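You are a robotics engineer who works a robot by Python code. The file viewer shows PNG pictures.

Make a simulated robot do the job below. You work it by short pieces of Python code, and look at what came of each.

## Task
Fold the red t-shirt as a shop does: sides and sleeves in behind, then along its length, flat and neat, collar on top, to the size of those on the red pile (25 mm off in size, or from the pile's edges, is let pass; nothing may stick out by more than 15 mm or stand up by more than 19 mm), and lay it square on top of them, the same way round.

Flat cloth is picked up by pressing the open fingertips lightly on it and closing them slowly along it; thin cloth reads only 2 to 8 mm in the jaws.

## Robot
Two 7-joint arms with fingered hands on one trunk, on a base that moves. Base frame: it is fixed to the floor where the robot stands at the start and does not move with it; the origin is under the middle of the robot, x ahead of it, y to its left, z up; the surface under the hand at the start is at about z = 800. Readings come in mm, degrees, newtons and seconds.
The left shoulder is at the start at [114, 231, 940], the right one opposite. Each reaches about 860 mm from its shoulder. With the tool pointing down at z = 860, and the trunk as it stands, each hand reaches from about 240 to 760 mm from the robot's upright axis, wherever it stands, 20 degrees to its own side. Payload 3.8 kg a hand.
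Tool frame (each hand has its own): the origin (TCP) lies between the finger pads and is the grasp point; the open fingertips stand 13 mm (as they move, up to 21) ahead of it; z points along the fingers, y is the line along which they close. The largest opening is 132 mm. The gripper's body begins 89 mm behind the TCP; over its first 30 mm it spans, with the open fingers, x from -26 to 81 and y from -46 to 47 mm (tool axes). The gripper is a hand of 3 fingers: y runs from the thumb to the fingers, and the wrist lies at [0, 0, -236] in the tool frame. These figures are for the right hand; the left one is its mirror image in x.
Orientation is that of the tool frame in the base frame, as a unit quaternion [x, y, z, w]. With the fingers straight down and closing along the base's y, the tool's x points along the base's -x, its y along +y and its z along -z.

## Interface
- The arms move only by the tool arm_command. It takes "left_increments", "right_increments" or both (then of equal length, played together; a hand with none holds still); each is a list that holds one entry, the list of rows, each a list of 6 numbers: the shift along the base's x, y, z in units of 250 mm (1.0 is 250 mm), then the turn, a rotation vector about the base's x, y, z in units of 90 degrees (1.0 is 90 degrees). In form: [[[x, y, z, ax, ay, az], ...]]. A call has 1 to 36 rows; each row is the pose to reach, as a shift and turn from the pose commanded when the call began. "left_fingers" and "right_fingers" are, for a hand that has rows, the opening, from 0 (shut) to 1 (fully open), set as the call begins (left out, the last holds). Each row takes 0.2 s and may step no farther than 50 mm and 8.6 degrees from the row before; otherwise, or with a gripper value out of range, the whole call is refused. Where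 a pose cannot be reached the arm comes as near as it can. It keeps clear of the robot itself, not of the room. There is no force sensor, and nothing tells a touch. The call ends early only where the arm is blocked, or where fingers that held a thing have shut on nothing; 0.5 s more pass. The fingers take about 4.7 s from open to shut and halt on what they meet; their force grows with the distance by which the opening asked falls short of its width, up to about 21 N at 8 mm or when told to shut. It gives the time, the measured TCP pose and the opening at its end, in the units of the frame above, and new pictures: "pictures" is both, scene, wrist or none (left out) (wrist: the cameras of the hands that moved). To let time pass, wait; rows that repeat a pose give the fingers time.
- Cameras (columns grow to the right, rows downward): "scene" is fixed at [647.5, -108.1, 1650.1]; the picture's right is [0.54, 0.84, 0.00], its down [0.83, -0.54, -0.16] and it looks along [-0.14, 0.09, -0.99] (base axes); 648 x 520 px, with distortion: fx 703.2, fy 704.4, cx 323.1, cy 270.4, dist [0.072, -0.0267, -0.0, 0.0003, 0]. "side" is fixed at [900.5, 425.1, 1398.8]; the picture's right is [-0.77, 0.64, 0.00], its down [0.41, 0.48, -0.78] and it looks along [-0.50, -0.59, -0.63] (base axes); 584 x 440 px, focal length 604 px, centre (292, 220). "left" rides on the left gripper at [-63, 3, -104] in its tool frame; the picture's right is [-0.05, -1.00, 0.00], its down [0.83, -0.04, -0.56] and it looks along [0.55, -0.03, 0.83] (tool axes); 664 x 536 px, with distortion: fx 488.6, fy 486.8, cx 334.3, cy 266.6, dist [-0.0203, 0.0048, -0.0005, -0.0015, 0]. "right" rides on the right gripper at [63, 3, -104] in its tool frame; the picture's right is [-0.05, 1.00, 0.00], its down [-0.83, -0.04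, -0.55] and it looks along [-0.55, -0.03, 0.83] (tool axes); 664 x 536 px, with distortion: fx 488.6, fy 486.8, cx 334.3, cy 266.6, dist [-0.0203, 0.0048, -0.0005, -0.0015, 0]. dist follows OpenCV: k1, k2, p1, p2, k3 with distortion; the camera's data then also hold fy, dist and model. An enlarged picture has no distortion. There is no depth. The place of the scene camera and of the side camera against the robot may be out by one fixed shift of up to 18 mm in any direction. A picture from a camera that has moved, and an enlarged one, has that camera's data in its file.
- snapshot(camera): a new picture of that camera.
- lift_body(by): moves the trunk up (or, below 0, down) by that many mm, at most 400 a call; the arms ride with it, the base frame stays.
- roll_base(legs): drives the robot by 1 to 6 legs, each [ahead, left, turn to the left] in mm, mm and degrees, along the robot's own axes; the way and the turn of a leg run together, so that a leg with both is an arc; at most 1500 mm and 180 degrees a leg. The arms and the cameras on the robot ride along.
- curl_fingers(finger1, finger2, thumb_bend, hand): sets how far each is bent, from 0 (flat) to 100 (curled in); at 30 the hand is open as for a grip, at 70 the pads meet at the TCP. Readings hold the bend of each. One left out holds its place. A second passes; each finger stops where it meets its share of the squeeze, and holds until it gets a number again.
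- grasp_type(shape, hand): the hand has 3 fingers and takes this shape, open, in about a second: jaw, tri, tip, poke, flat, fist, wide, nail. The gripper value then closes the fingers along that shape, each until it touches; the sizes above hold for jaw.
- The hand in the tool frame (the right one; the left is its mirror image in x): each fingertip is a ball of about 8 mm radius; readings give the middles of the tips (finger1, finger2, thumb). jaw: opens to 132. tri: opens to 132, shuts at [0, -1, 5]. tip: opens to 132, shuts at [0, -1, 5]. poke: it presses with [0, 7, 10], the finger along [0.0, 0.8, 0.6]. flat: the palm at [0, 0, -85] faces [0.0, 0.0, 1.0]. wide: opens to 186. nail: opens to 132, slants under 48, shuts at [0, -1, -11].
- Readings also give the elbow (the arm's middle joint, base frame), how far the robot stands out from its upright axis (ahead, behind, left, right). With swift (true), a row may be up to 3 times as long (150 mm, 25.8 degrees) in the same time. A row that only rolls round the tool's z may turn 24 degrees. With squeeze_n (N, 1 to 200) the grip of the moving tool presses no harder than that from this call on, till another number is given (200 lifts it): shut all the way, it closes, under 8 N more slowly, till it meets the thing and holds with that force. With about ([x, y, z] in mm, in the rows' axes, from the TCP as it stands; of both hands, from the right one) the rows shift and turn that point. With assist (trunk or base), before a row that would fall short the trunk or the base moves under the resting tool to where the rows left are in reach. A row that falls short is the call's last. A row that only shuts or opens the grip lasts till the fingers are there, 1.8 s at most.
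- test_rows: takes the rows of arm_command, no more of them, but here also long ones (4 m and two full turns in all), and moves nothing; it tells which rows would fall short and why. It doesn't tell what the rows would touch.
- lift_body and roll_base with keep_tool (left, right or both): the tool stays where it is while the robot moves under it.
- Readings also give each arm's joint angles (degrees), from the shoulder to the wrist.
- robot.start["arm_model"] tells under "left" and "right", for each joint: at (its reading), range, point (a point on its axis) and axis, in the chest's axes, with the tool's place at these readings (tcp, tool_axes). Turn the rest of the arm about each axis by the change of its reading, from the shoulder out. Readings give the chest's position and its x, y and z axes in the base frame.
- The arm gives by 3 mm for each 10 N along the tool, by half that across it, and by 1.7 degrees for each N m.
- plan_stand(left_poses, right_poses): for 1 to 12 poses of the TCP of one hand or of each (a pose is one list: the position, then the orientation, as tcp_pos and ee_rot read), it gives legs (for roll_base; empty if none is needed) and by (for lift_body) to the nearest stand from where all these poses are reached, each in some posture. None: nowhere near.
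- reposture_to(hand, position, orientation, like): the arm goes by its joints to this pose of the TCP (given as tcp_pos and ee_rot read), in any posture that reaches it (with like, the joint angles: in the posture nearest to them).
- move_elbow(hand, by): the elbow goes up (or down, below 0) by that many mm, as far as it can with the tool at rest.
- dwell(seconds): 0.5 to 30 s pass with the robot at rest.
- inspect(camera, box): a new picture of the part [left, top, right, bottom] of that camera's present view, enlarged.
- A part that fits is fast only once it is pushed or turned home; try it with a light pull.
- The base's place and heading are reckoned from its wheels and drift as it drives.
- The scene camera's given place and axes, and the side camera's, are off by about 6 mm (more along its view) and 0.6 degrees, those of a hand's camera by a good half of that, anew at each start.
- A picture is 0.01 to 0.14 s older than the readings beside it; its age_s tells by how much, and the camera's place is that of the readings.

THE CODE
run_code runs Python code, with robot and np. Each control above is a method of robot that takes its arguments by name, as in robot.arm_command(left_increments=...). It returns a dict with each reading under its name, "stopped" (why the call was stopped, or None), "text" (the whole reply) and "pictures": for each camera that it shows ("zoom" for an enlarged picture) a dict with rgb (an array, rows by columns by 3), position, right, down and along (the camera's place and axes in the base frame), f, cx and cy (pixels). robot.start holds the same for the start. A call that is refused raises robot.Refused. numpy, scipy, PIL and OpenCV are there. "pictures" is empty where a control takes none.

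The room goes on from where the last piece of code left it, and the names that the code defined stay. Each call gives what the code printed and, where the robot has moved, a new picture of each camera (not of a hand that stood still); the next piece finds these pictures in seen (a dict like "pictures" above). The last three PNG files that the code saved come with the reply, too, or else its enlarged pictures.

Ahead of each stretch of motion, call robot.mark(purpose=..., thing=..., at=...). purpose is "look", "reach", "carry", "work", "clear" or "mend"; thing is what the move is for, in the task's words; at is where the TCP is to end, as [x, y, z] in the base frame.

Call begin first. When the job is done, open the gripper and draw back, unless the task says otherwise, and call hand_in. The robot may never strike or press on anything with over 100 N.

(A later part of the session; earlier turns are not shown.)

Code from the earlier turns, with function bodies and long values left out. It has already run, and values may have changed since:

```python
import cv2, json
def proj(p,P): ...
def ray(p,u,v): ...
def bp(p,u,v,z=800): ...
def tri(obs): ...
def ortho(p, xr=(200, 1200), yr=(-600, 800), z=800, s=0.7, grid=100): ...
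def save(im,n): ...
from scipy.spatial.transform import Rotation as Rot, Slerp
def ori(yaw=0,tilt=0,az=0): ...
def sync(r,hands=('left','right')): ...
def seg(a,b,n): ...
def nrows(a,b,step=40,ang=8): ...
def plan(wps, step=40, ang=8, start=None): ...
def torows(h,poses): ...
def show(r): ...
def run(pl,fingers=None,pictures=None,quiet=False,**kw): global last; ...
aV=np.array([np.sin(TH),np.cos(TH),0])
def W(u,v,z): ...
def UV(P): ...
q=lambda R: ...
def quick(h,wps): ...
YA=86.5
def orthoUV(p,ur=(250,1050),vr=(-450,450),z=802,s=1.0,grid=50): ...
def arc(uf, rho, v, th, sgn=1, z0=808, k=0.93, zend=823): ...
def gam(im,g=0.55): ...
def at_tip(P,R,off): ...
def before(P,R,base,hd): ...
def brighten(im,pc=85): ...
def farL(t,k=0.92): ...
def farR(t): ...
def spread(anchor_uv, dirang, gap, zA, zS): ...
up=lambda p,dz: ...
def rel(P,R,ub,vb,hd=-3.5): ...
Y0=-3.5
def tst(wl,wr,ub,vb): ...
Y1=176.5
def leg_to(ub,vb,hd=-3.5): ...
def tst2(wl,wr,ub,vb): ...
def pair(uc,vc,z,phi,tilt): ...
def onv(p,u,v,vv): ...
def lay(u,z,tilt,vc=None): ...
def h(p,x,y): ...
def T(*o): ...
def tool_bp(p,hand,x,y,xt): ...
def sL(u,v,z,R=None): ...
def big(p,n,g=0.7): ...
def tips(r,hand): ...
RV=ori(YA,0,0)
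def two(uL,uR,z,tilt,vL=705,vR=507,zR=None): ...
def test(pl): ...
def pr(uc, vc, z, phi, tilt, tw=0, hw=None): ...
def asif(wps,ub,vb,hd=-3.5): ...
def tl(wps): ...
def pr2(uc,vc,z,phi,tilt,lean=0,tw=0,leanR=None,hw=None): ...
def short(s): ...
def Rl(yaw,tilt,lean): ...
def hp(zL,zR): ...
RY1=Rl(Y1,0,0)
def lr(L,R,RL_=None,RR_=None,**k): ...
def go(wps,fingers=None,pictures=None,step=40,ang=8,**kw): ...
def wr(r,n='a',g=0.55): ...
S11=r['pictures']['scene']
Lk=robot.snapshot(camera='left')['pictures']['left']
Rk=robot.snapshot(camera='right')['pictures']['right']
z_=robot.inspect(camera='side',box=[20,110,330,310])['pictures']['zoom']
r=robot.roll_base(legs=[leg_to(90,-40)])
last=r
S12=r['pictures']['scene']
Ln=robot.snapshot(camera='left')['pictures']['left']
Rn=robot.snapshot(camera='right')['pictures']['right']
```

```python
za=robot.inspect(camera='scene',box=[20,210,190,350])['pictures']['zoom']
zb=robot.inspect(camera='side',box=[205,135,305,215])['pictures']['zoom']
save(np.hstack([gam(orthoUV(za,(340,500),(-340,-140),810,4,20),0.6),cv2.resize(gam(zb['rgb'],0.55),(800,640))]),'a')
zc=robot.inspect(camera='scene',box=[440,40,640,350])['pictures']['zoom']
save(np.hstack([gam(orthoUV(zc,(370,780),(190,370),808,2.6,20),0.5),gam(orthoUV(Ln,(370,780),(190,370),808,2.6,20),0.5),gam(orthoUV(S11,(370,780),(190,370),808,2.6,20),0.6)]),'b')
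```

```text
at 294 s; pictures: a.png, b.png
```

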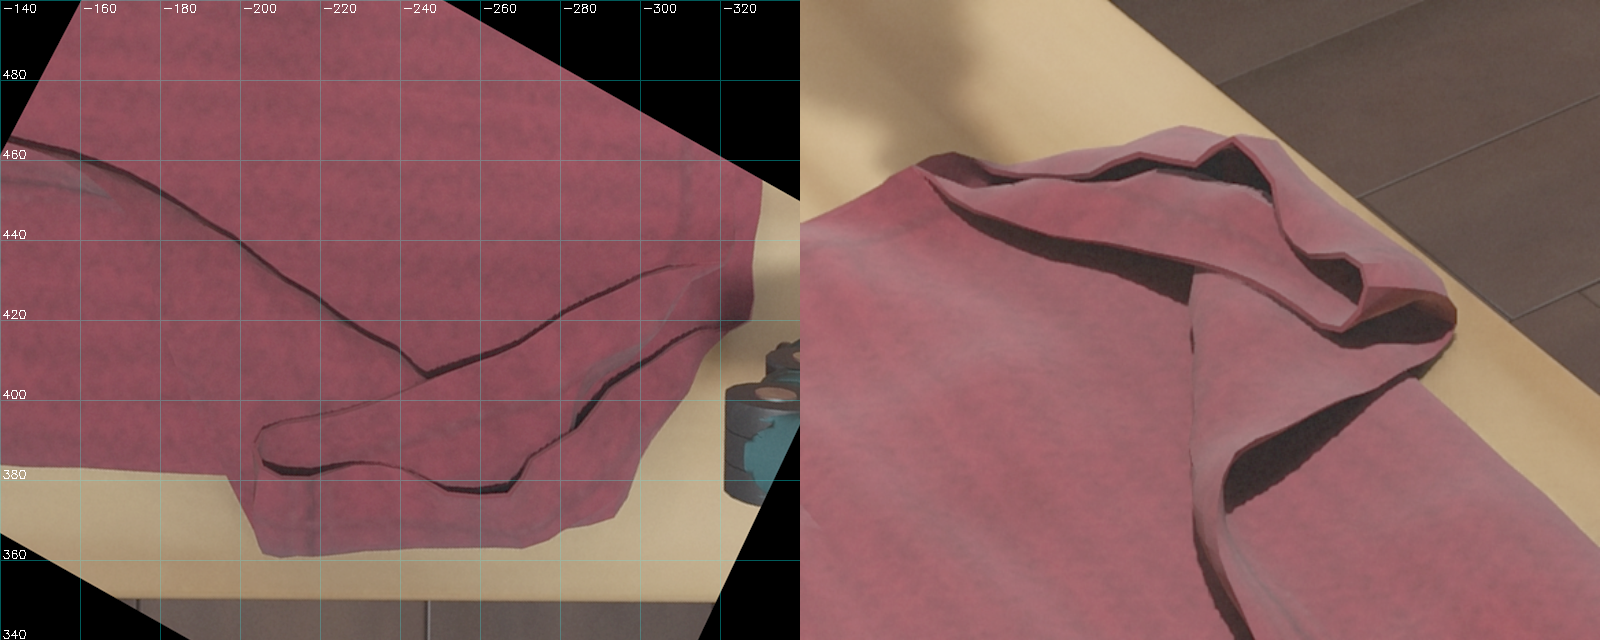

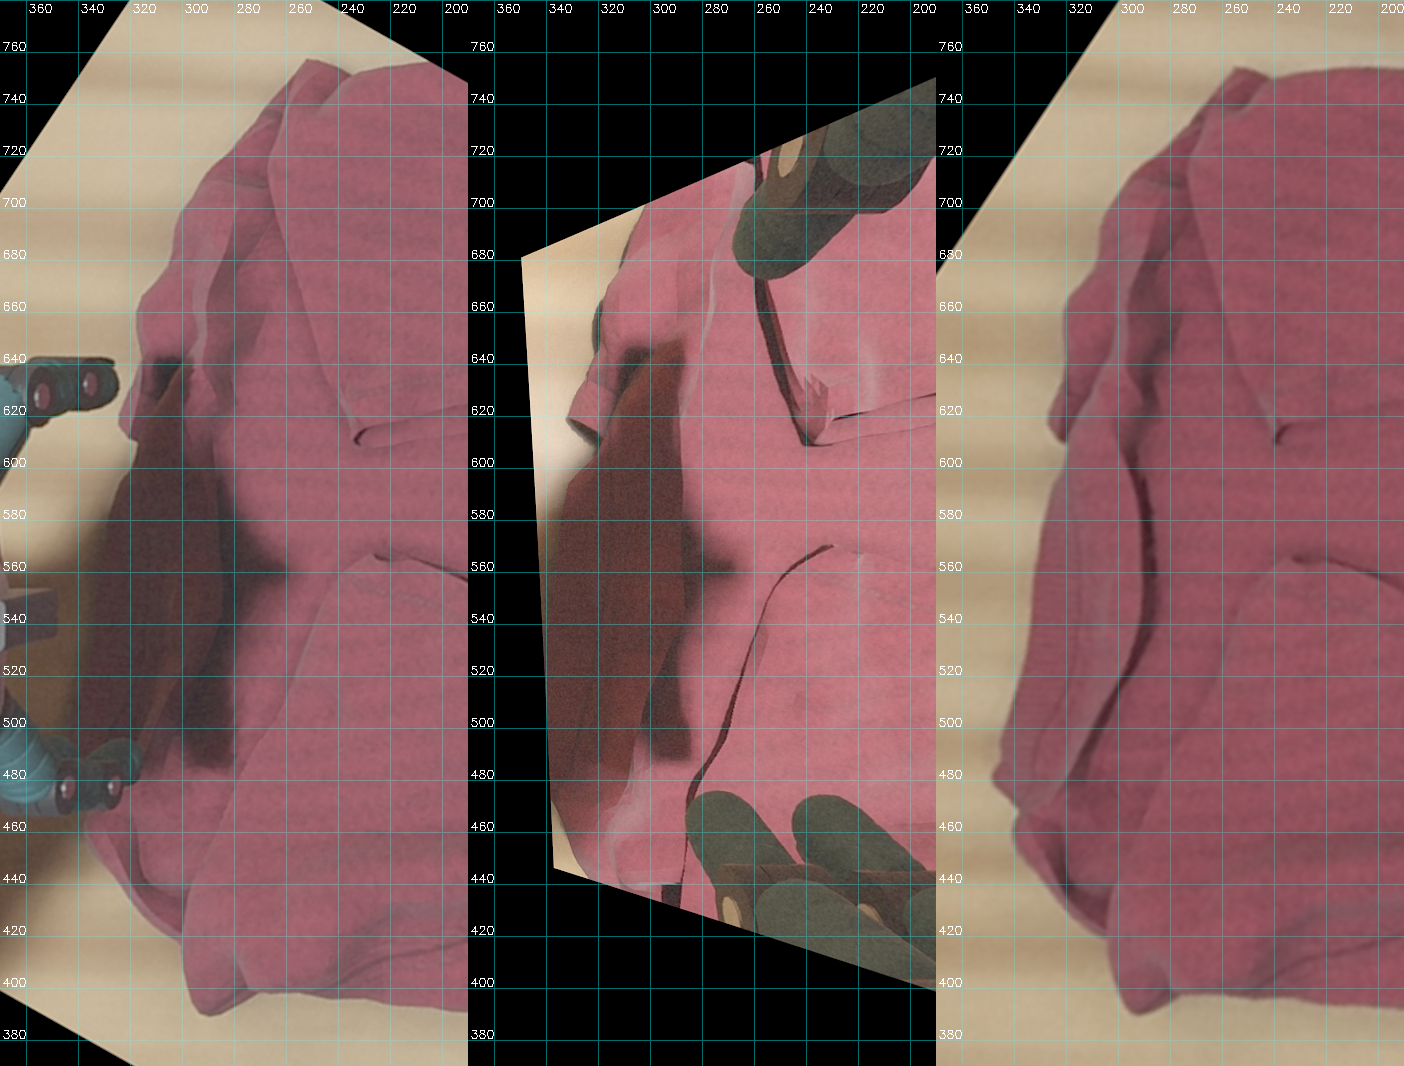

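```python
from scipy.optimize import least_squares
tp=np.array(last['left_fingertips']); print(tp)
def lev(x):
    R=Rot.from_rotvec(aV*np.radians(x[0]))*ori(82.5,20,-93.5); return (R.apply(tp[0])-R.apply(tp[2]))[2]
x=least_squares(lev,[0.]).x; Rc=Rot.from_rotvec(aV*np.radians(x[0]))*ori(82.5,20,-93.5)
def cp(du,dv,z): return at_tip(W(625+du,320+dv,z),Rc,tp[2])
P,_=cp(0,0,809.5); print(x,[UV(P+Rc.apply(t)) for t in tp])
r=go([{'left':cp(0,2,840)},{'left':cp(0,0,809.5),'step':8},{'left':cp(3,56,809.5),'step':12},{'left':cp(3,58,850),'step':20}],step=30,pictures='both')
S13=r['pictures']['scene']; Lo=r['pictures']['left']
save(np.hstack([gam(orthoUV(S13,(370,780),(190,410),808,2.6,20),0.5),gam(orthoUV(Lo,(370,780),(190,410),808,2.6,20),0.5)]),'b')
```

```text
[[-11.7  63.3   5.2]
 [ 11.9  63.2   5.3]
 [ -0.1 -65.1   3.4]]
[3.91597442] [array([497.4, 338.7, 809.5]), array([496.4, 316.5, 817.5]), array([625. , 320. , 809.5])]
t 297.2 stopped None
left [585.8, 348.0, 855.9] cmd [585.7 348.2 856.1] dR 0.3 gap 110.3 q [106.0, 88.5, -114.2, 81.0, -45.8, 64.6, -7.4] elb [338.0, 444.8, 1210.9]
right [419.9, -360.3, 914.5] cmd [ 420.1 -360.   914.6] dR 0.0 gap 36.3 q [113.5, 95.5, -99.0, 135.1, -83.5, 72.4, -29.4] elb [241.9, -584.1, 1238.0]
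base [85.1, -50.8, -3.8] chest [106.1, -54.1, 1136.2]
at 297 s; pictures: scene, left, side, b.png
```

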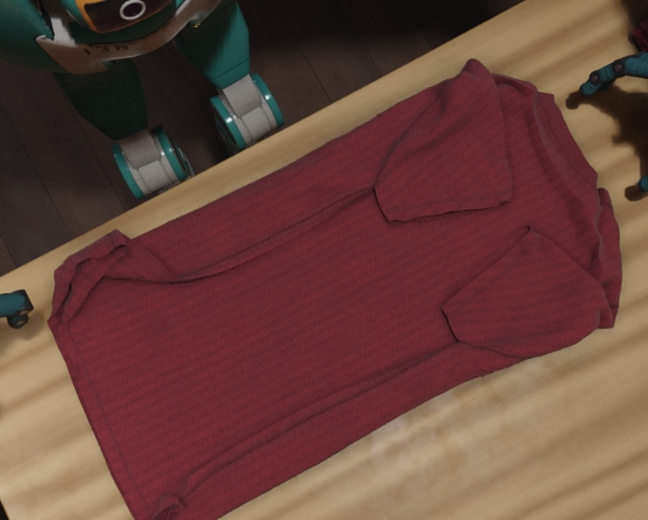

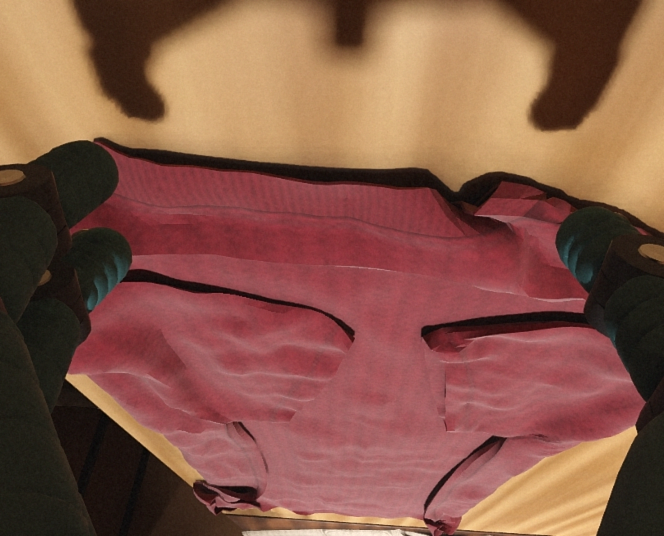

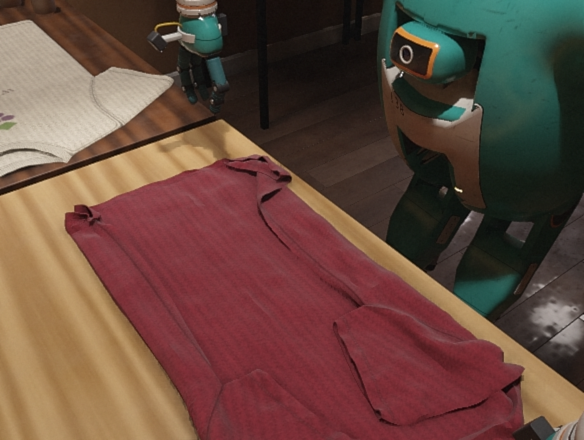

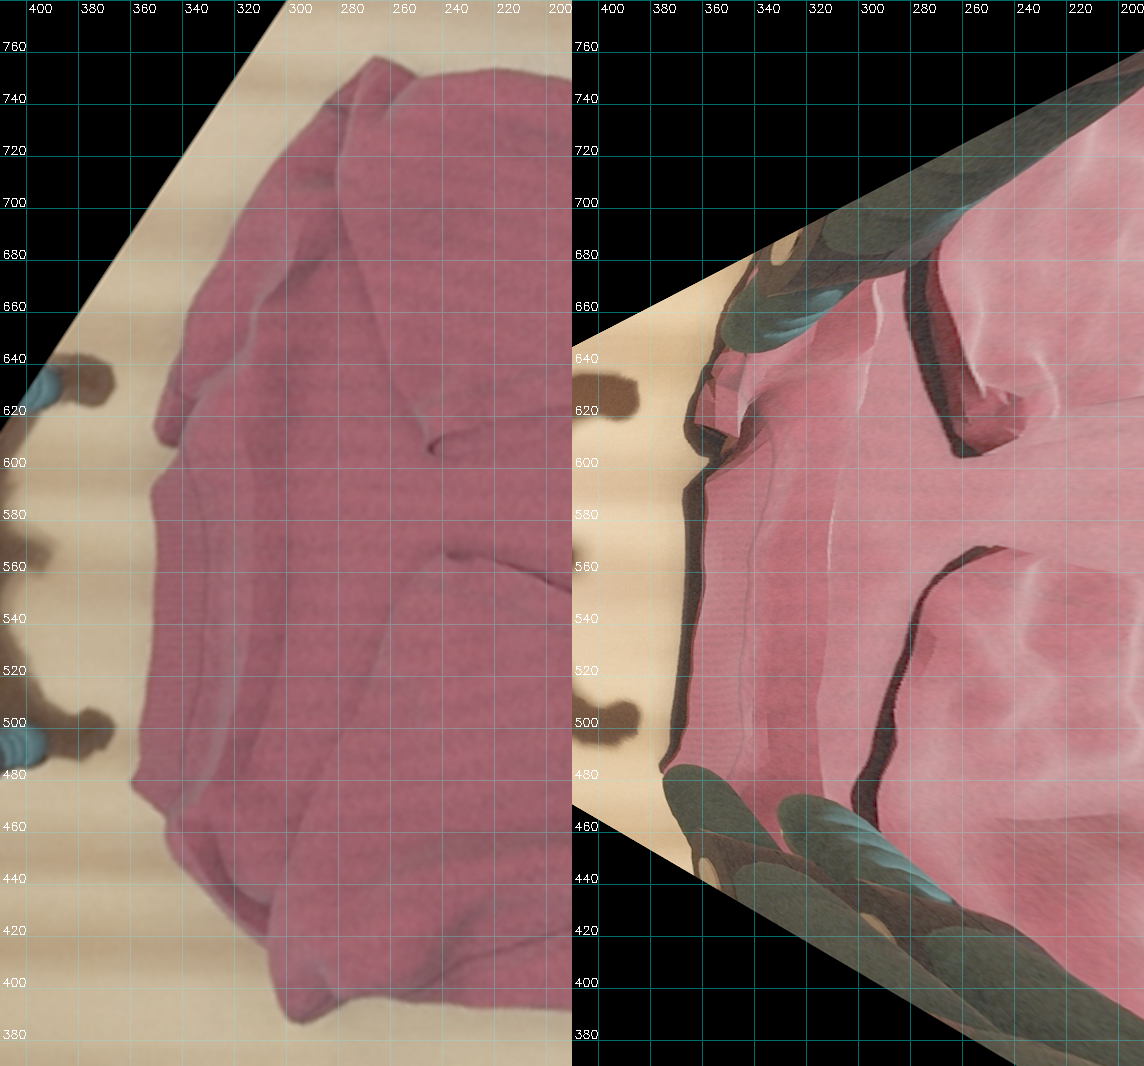

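```python
robot.mark(purpose='mend',thing='red t-shirt, near sleeve and near hem corner',at=[float(x) for x in W(558,243,819)])
r=go([lr((562,300,880),(405,-265,895),ori(YA,6,-93.5),RY1),lr((558,243,852),(385,-205,862),RV,RY1)],fingers={'left':30/132,'right':30/132},step=14,pictures='both')
Lp1,Rp1,S14=r['pictures']['left'],r['pictures']['right'],r['pictures']['scene']
print(tips(r,'left'),tips(r,'right')); wr(r)
save(np.hstack([gam(orthoUV(Lp1,(480,640),(170,310),808,4.5,20),0.55),gam(orthoUV(Rp1,(320,480),(-290,-150),815,4.5,20),0.5)]),'b')
```

```text
t 300.2 stopped None
left [572.3, 207.4, 852.1] cmd [571.8 208.5 852. ] dR 0.4 gap 31.1 q [122.4, 75.3, -122.3, 108.4, -77.5, 55.7, 47.9] elb [391.9, 385.9, 1249.9]
right [371.5, -227.7, 861.9] cmd [ 371.8 -228.1  862. ] dR 0.1 gap 28.5 q [135.7, 59.9, -127.9, 143.8, -96.6, 47.2, 12.9] elb [376.9, -447.1, 1303.0]
base [85.1, -50.8, -3.8] chest [106.9, -54.0, 1135.0]
[array([535.2, 253.7, 846.7]), array([535.3, 229.7, 846.7]), array([582.6, 241.4, 848.5])] [array([ 396.8, -226.4,  857.6]), array([ 372.8, -227.4,  856. ]), array([ 385. , -181.1,  858. ])]
at 300 s; pictures: scene, right, left, side, a.png, b.png
```

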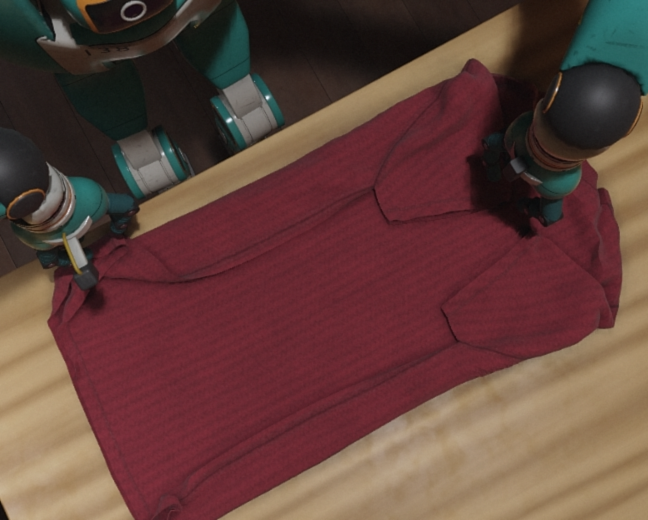

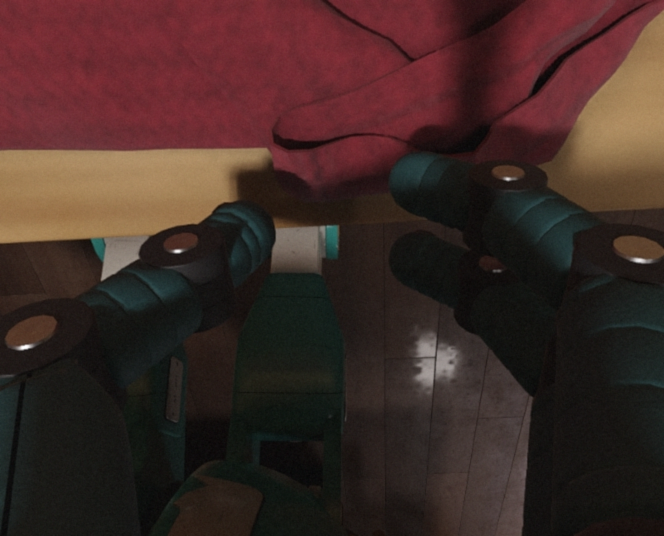

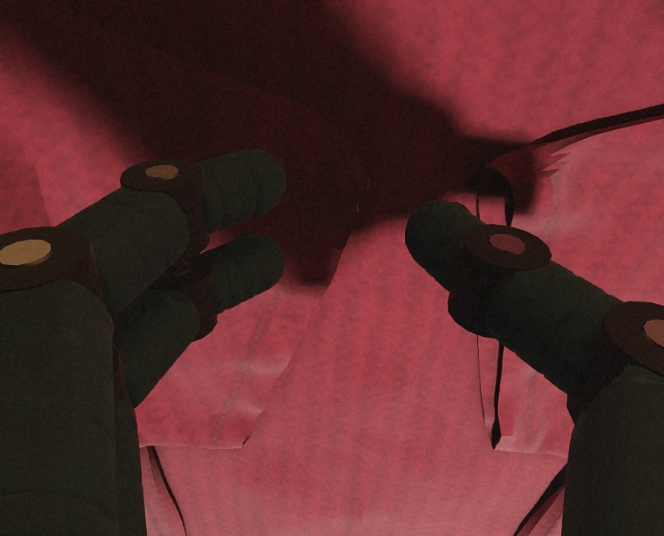

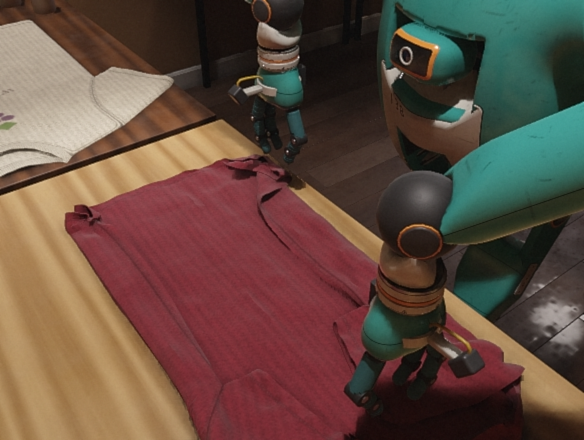

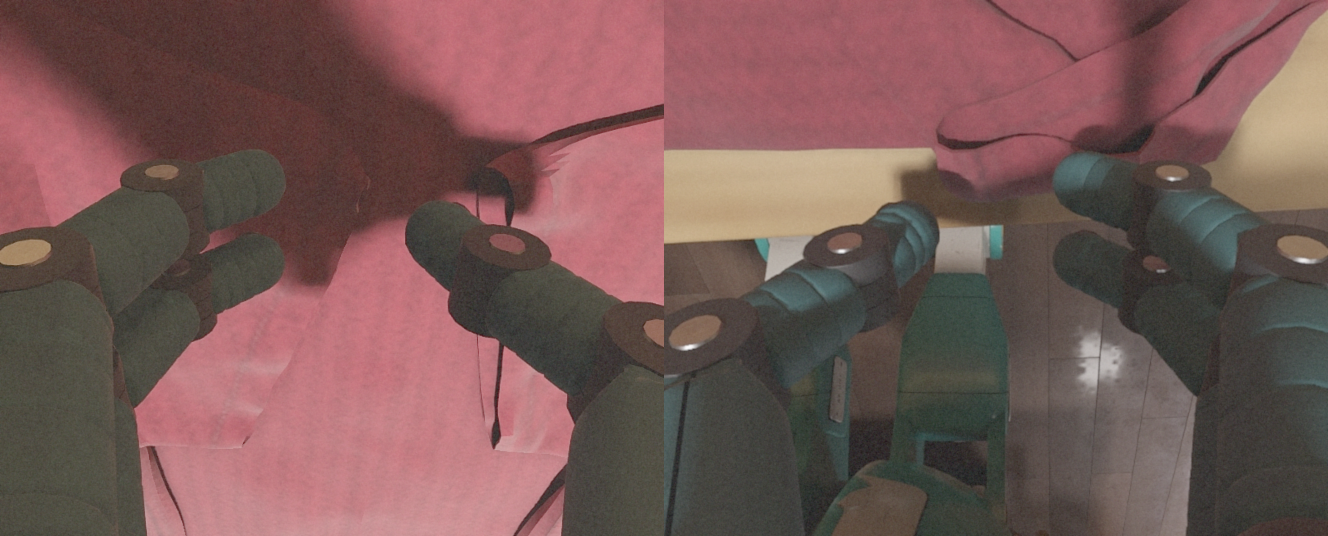

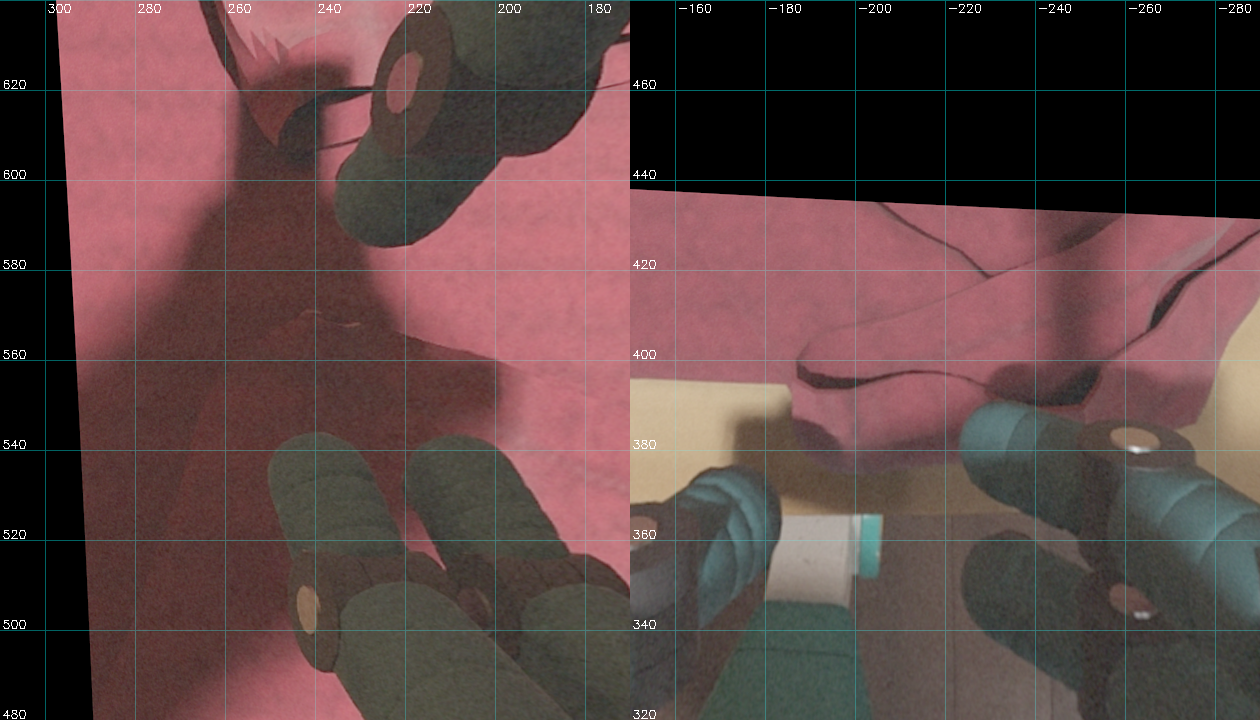

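```python
r=go([lr((559,242,830),(387,-202,836),RV,RY1),lr((559,242,818.3),(387,-202,824),RV,RY1,n=2)],step=25)
print(tips(r,'left'),tips(r,'right'))
r=go([lr((545,242,818.3),(387,-203,824),RV,RY1,n=5),lr((545,242,818.5),(387,-203,824),RV,RY1,n=2)],fingers={'left':0,'right':0})
r=go([lr((548,240,862),(392,-215,866),RV,RY1)],step=14,pictures='both')
print(r['left_fingertips'],r['right_fingertips']); wr(r)
zb=robot.inspect(camera='side',box=[205,110,325,215])['pictures']['zoom']; zc=robot.inspect(camera='side',box=[300,310,460,440])['pictures']['zoom']
save(np.hstack([cv2.resize(gam(zb['rgb'],0.55),(700,612)),cv2.resize(gam(zc['rgb'],0.55),(753,612))]),'b')
```

```text
t 301.4 stopped None
left [572.6, 207.0, 818.4] cmd [572.7 207.4 818.3] dR 0.2 gap 31.1 q [118.0, 72.8, -122.5, 106.7, -80.0, 51.9, 49.2] elb [403.8, 380.1, 1232.9]
right [373.7, -225.5, 823.8] cmd [ 373.9 -225.2  824. ] dR 0.2 gap 28.5 q [128.4, 56.0, -128.0, 141.3, -105.5, 46.6, 18.5] elb [400.1, -436.9, 1269.9]
base [85.1, -50.8, -3.8] chest [106.6, -54.2, 1135.1]
[array([535.5, 253.3, 813.1]), array([535.6, 229.3, 813.1]), array([582.9, 241.1, 814.8])] [array([ 398.5, -225.2,  819. ]), array([ 374.9, -225. ,  817.8]), array([ 387.1, -178.8,  819.9])]
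t 303.6 stopped None
left [558.7, 208.3, 819.7] cmd [558.8 208.3 818.5] dR 0.2 gap 0.0 q [118.6, 74.5, -123.1, 110.0, -81.9, 51.7, 51.3] elb [397.0, 386.1, 1235.9]
right [373.7, -226.3, 824.3] cmd [ 373.9 -226.2  824. ] dR 0.2 gap 0.0 q [128.5, 56.3, -128.1, 141.3, -105.4, 46.6, 18.2] elb [399.0, -438.1, 1271.0]
base [85.1, -50.8, -3.8] chest [106.4, -54.2, 1135.1]
t 305.2 stopped None
left [561.3, 206.0, 861.9] cmd [561.6 206.1 862. ] dR 0.1 gap 0.0 q [124.5, 76.5, -123.3, 111.0, -77.5, 56.4, 49.2] elb [386.0, 388.9, 1258.0]
right [378.1, -238.0, 866.2] cmd [ 378.1 -238.5  866. ] dR 0.1 gap 0.0 q [133.7, 64.0, -125.9, 143.2, -95.0, 50.1, 8.2] elb [367.0, -466.9, 1294.9]
base [85.1, -50.8, -3.8] chest [106.5, -54.2, 1135.7]
[[-12.1, -3.5, 3.3], [11.8, 4.6, 6.4], [0.6, -6.8, 5.1]] [[12.0, 1.8, 4.4], [-12.3, 6.1, 6.9], [0.2, -6.0, 5.2]]
at 306 s; pictures: scene, right, left, side, a.png, b.png
```

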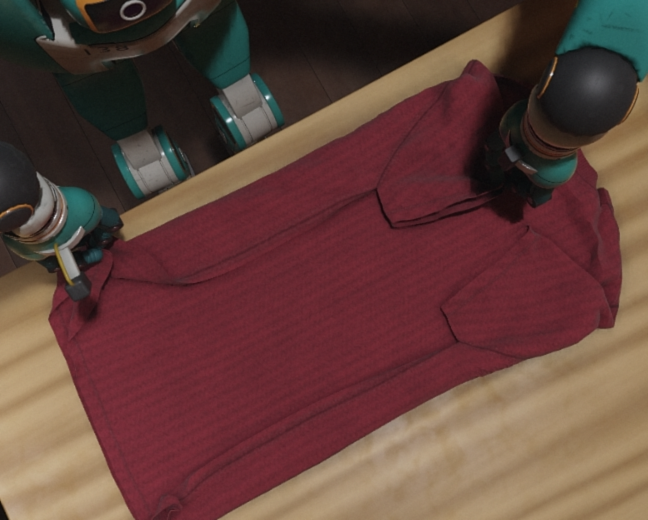

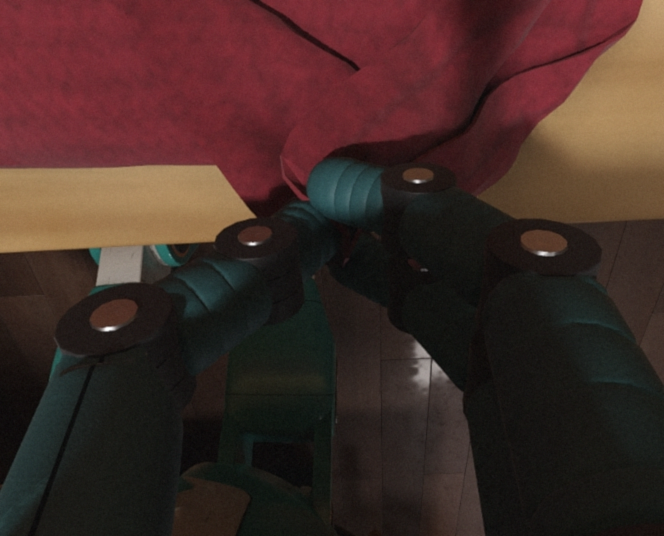

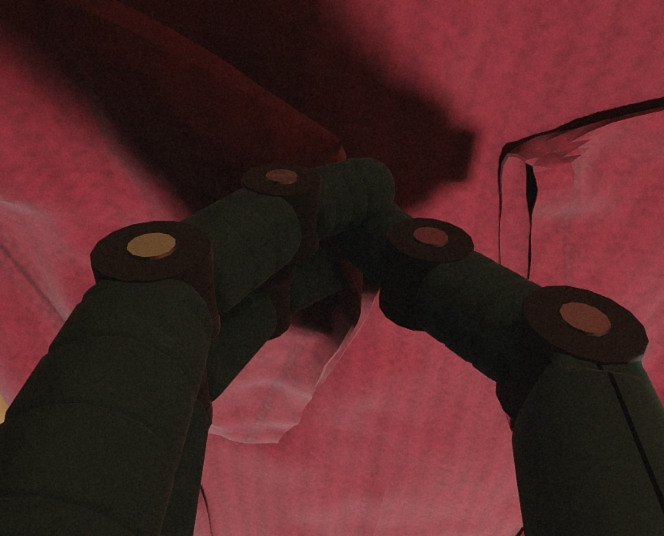

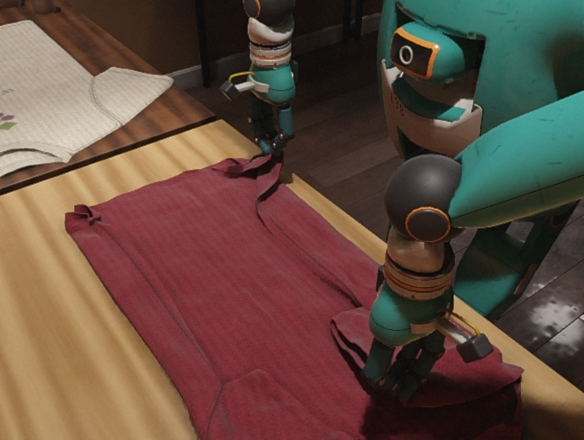

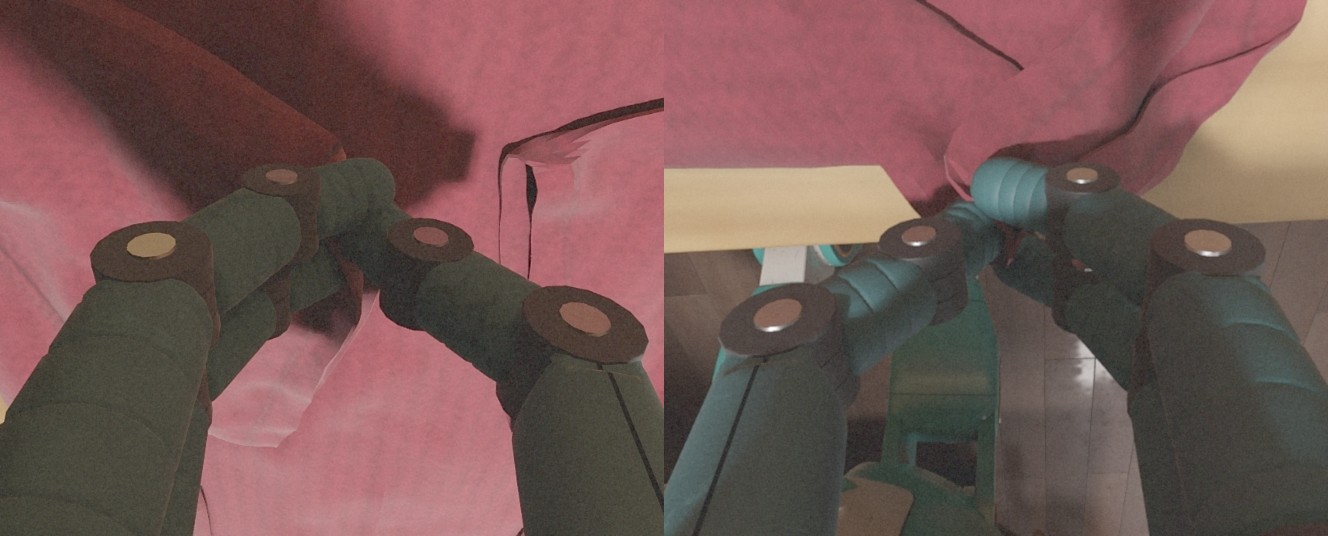

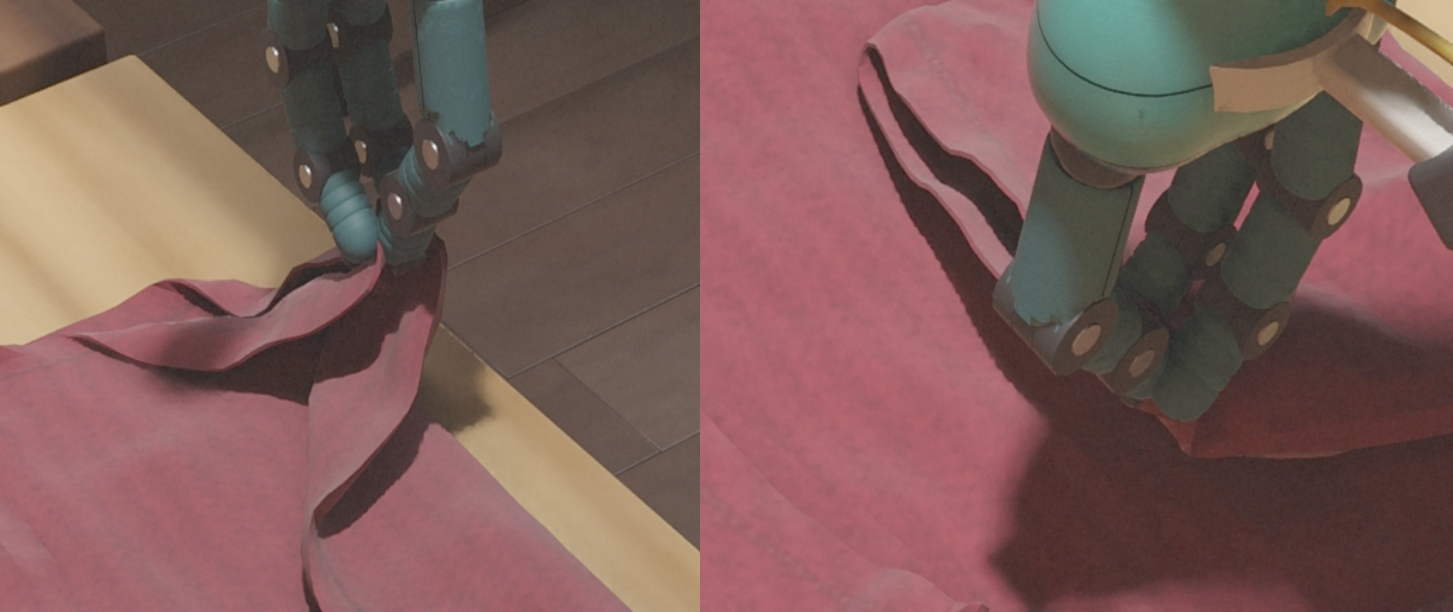

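```python
robot.mark(purpose='work',thing='red t-shirt, near side and sleeve folded in',at=[float(x) for x in W(645,214,828)])
r=go([lr((578,230,893),(425,-280,905),ori(YA,-8,-3.5),ori(135,0,0)),lr((625,217,855),(488,-294,856),ori(YA,-20,-3.5),ori(YA,-15,-3.5))],step=20,ang=8,pictures='both')
S15=r['pictures']['scene']; print(r['left_fingertips'],r['right_fingertips'])
save(gam(orthoUV(S15,(300,900),(-450,450),808,1.4,50),0.75),'b'); wr(r)
```

```text
t 308.9 stopped None
left [637.3, 178.6, 855.6] cmd [637.1 178.4 855. ] dR 0.3 gap 0.0 q [112.9, 52.6, -114.5, 65.1, -52.7, 81.9, 23.8] elb [467.0, 288.0, 1196.0]
right [469.3, -322.8, 855.6] cmd [ 469.1 -323.2  856. ] dR 0.3 gap 0.0 q [123.9, 69.9, -122.7, 110.8, -64.1, 63.4, 48.6] elb [359.0, -503.1, 1253.1]
base [85.1, -50.8, -3.8] chest [106.8, -53.9, 1134.1]
[[-12.1, -3.5, 3.3], [11.8, 4.6, 6.4], [0.2, -6.2, 4.4]] [[12.0, 1.8, 4.4], [-12.7, 3.8, 6.6], [-0.2, -4.6, 5.1]]
at 309 s; pictures: scene, right, left, side, b.png, a.png
```

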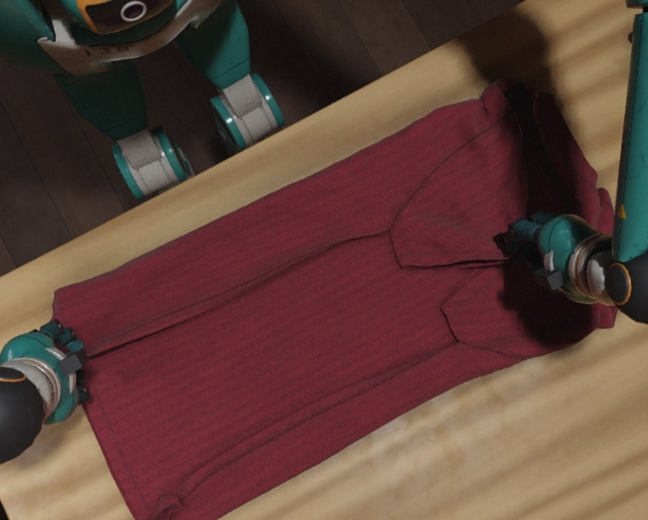

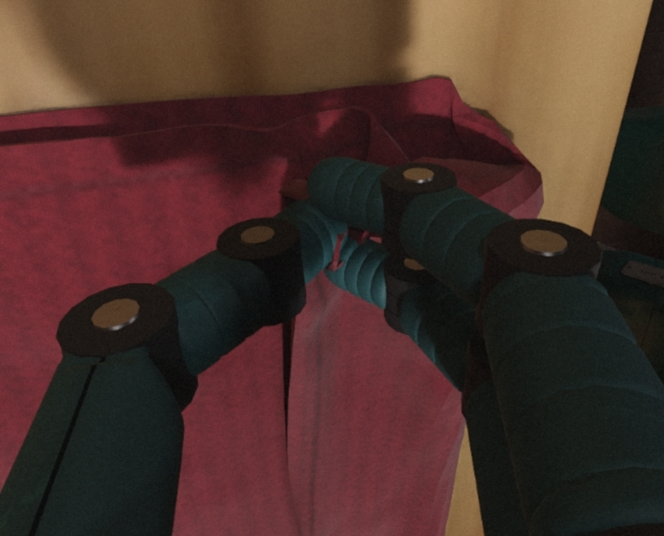

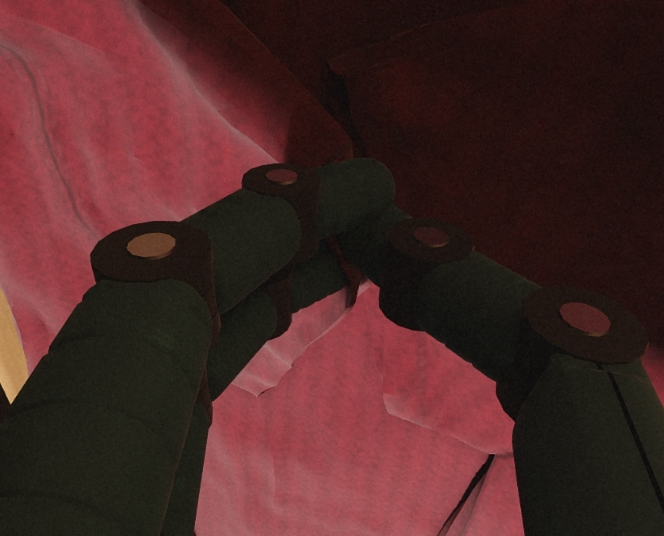

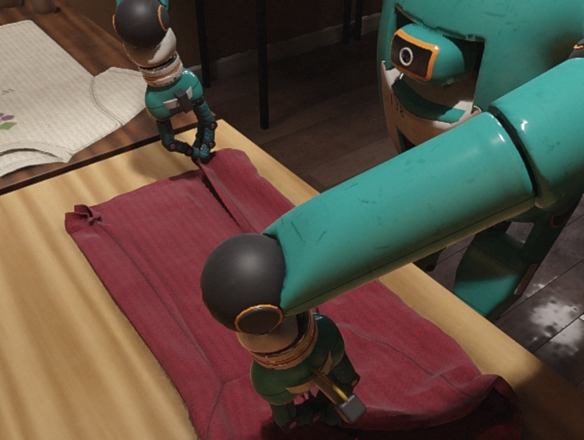

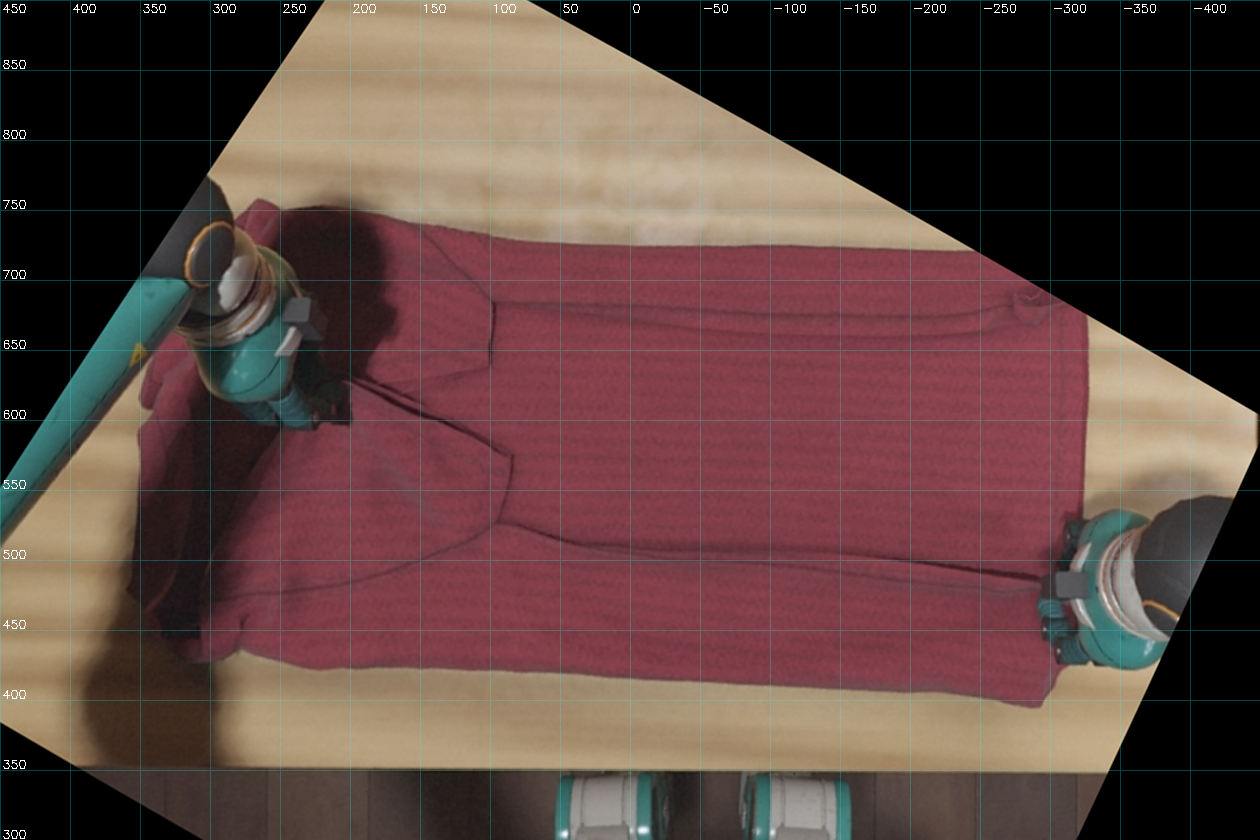

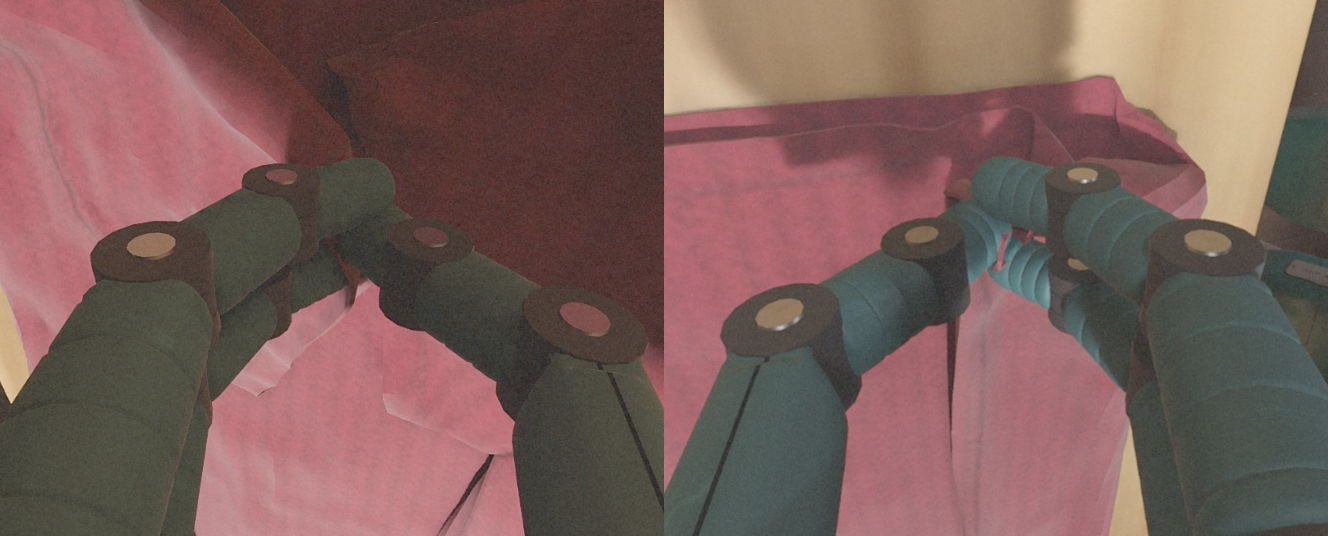

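```python
RLt=ori(YA,-25,-3.5);RRt=ori(YA,-22,-3.5)
r=go([lr((621,219,829),(503,-304,826),RLt,RRt)],step=11)
r=go([lr((628,219,850),(508,-306,848),RLt,RRt,n=2),lr((625,235,890),(560,-310,890),ori(YA,-8,-3.5),ori(YA,-5,-3.5),step=20)],fingers={'left':28/132,'right':30/132},pictures='both')
S16=r['pictures']['scene']; Lq1,Rq1=r['pictures']['left'],r['pictures']['right']
save(gam(orthoUV(S16,(300,900),(-450,450),808,1.4,50),0.75),'b'); wr(r)
zb=robot.inspect(camera='side',box=[50,130,290,290])['pictures']['zoom']; save(cv2.resize(gam(zb['rgb'],0.55),None,fx=2,fy=2),'c')
```

```text
t 310.4 stopped None
left [633.3, 180.2, 829.3] cmd [633.2 180.7 829. ] dR 0.3 gap 0.0 q [108.3, 47.7, -114.1, 56.3, -51.0, 86.3, 20.1] elb [477.1, 270.0, 1166.1]
right [483.8, -333.8, 826.5] cmd [ 483.5 -334.1  826. ] dR 0.2 gap 0.0 q [117.0, 64.5, -121.1, 98.8, -58.2, 67.9, 39.6] elb [384.1, -488.0, 1223.0]
base [85.1, -50.8, -3.8] chest [106.9, -53.9, 1134.2]
t 312.2 stopped None
left [638.1, 195.1, 890.3] cmd [638.2 196.4 890. ] dR 0.1 gap 28.5 q [120.7, 63.6, -116.9, 82.4, -60.0, 71.2, 30.9] elb [434.0, 333.0, 1241.9]
right [540.2, -344.1, 890.2] cmd [ 540.  -343.6  890. ] dR 0.1 gap 31.4 q [126.9, 71.4, -121.1, 104.2, -67.1, 63.4, 44.6] elb [350.1, -504.9, 1267.0]
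base [85.1, -50.8, -3.8] chest [107.2, -54.2, 1134.8]
at 312 s; pictures: scene, right, left, side, b.png, a.png, c.png
```

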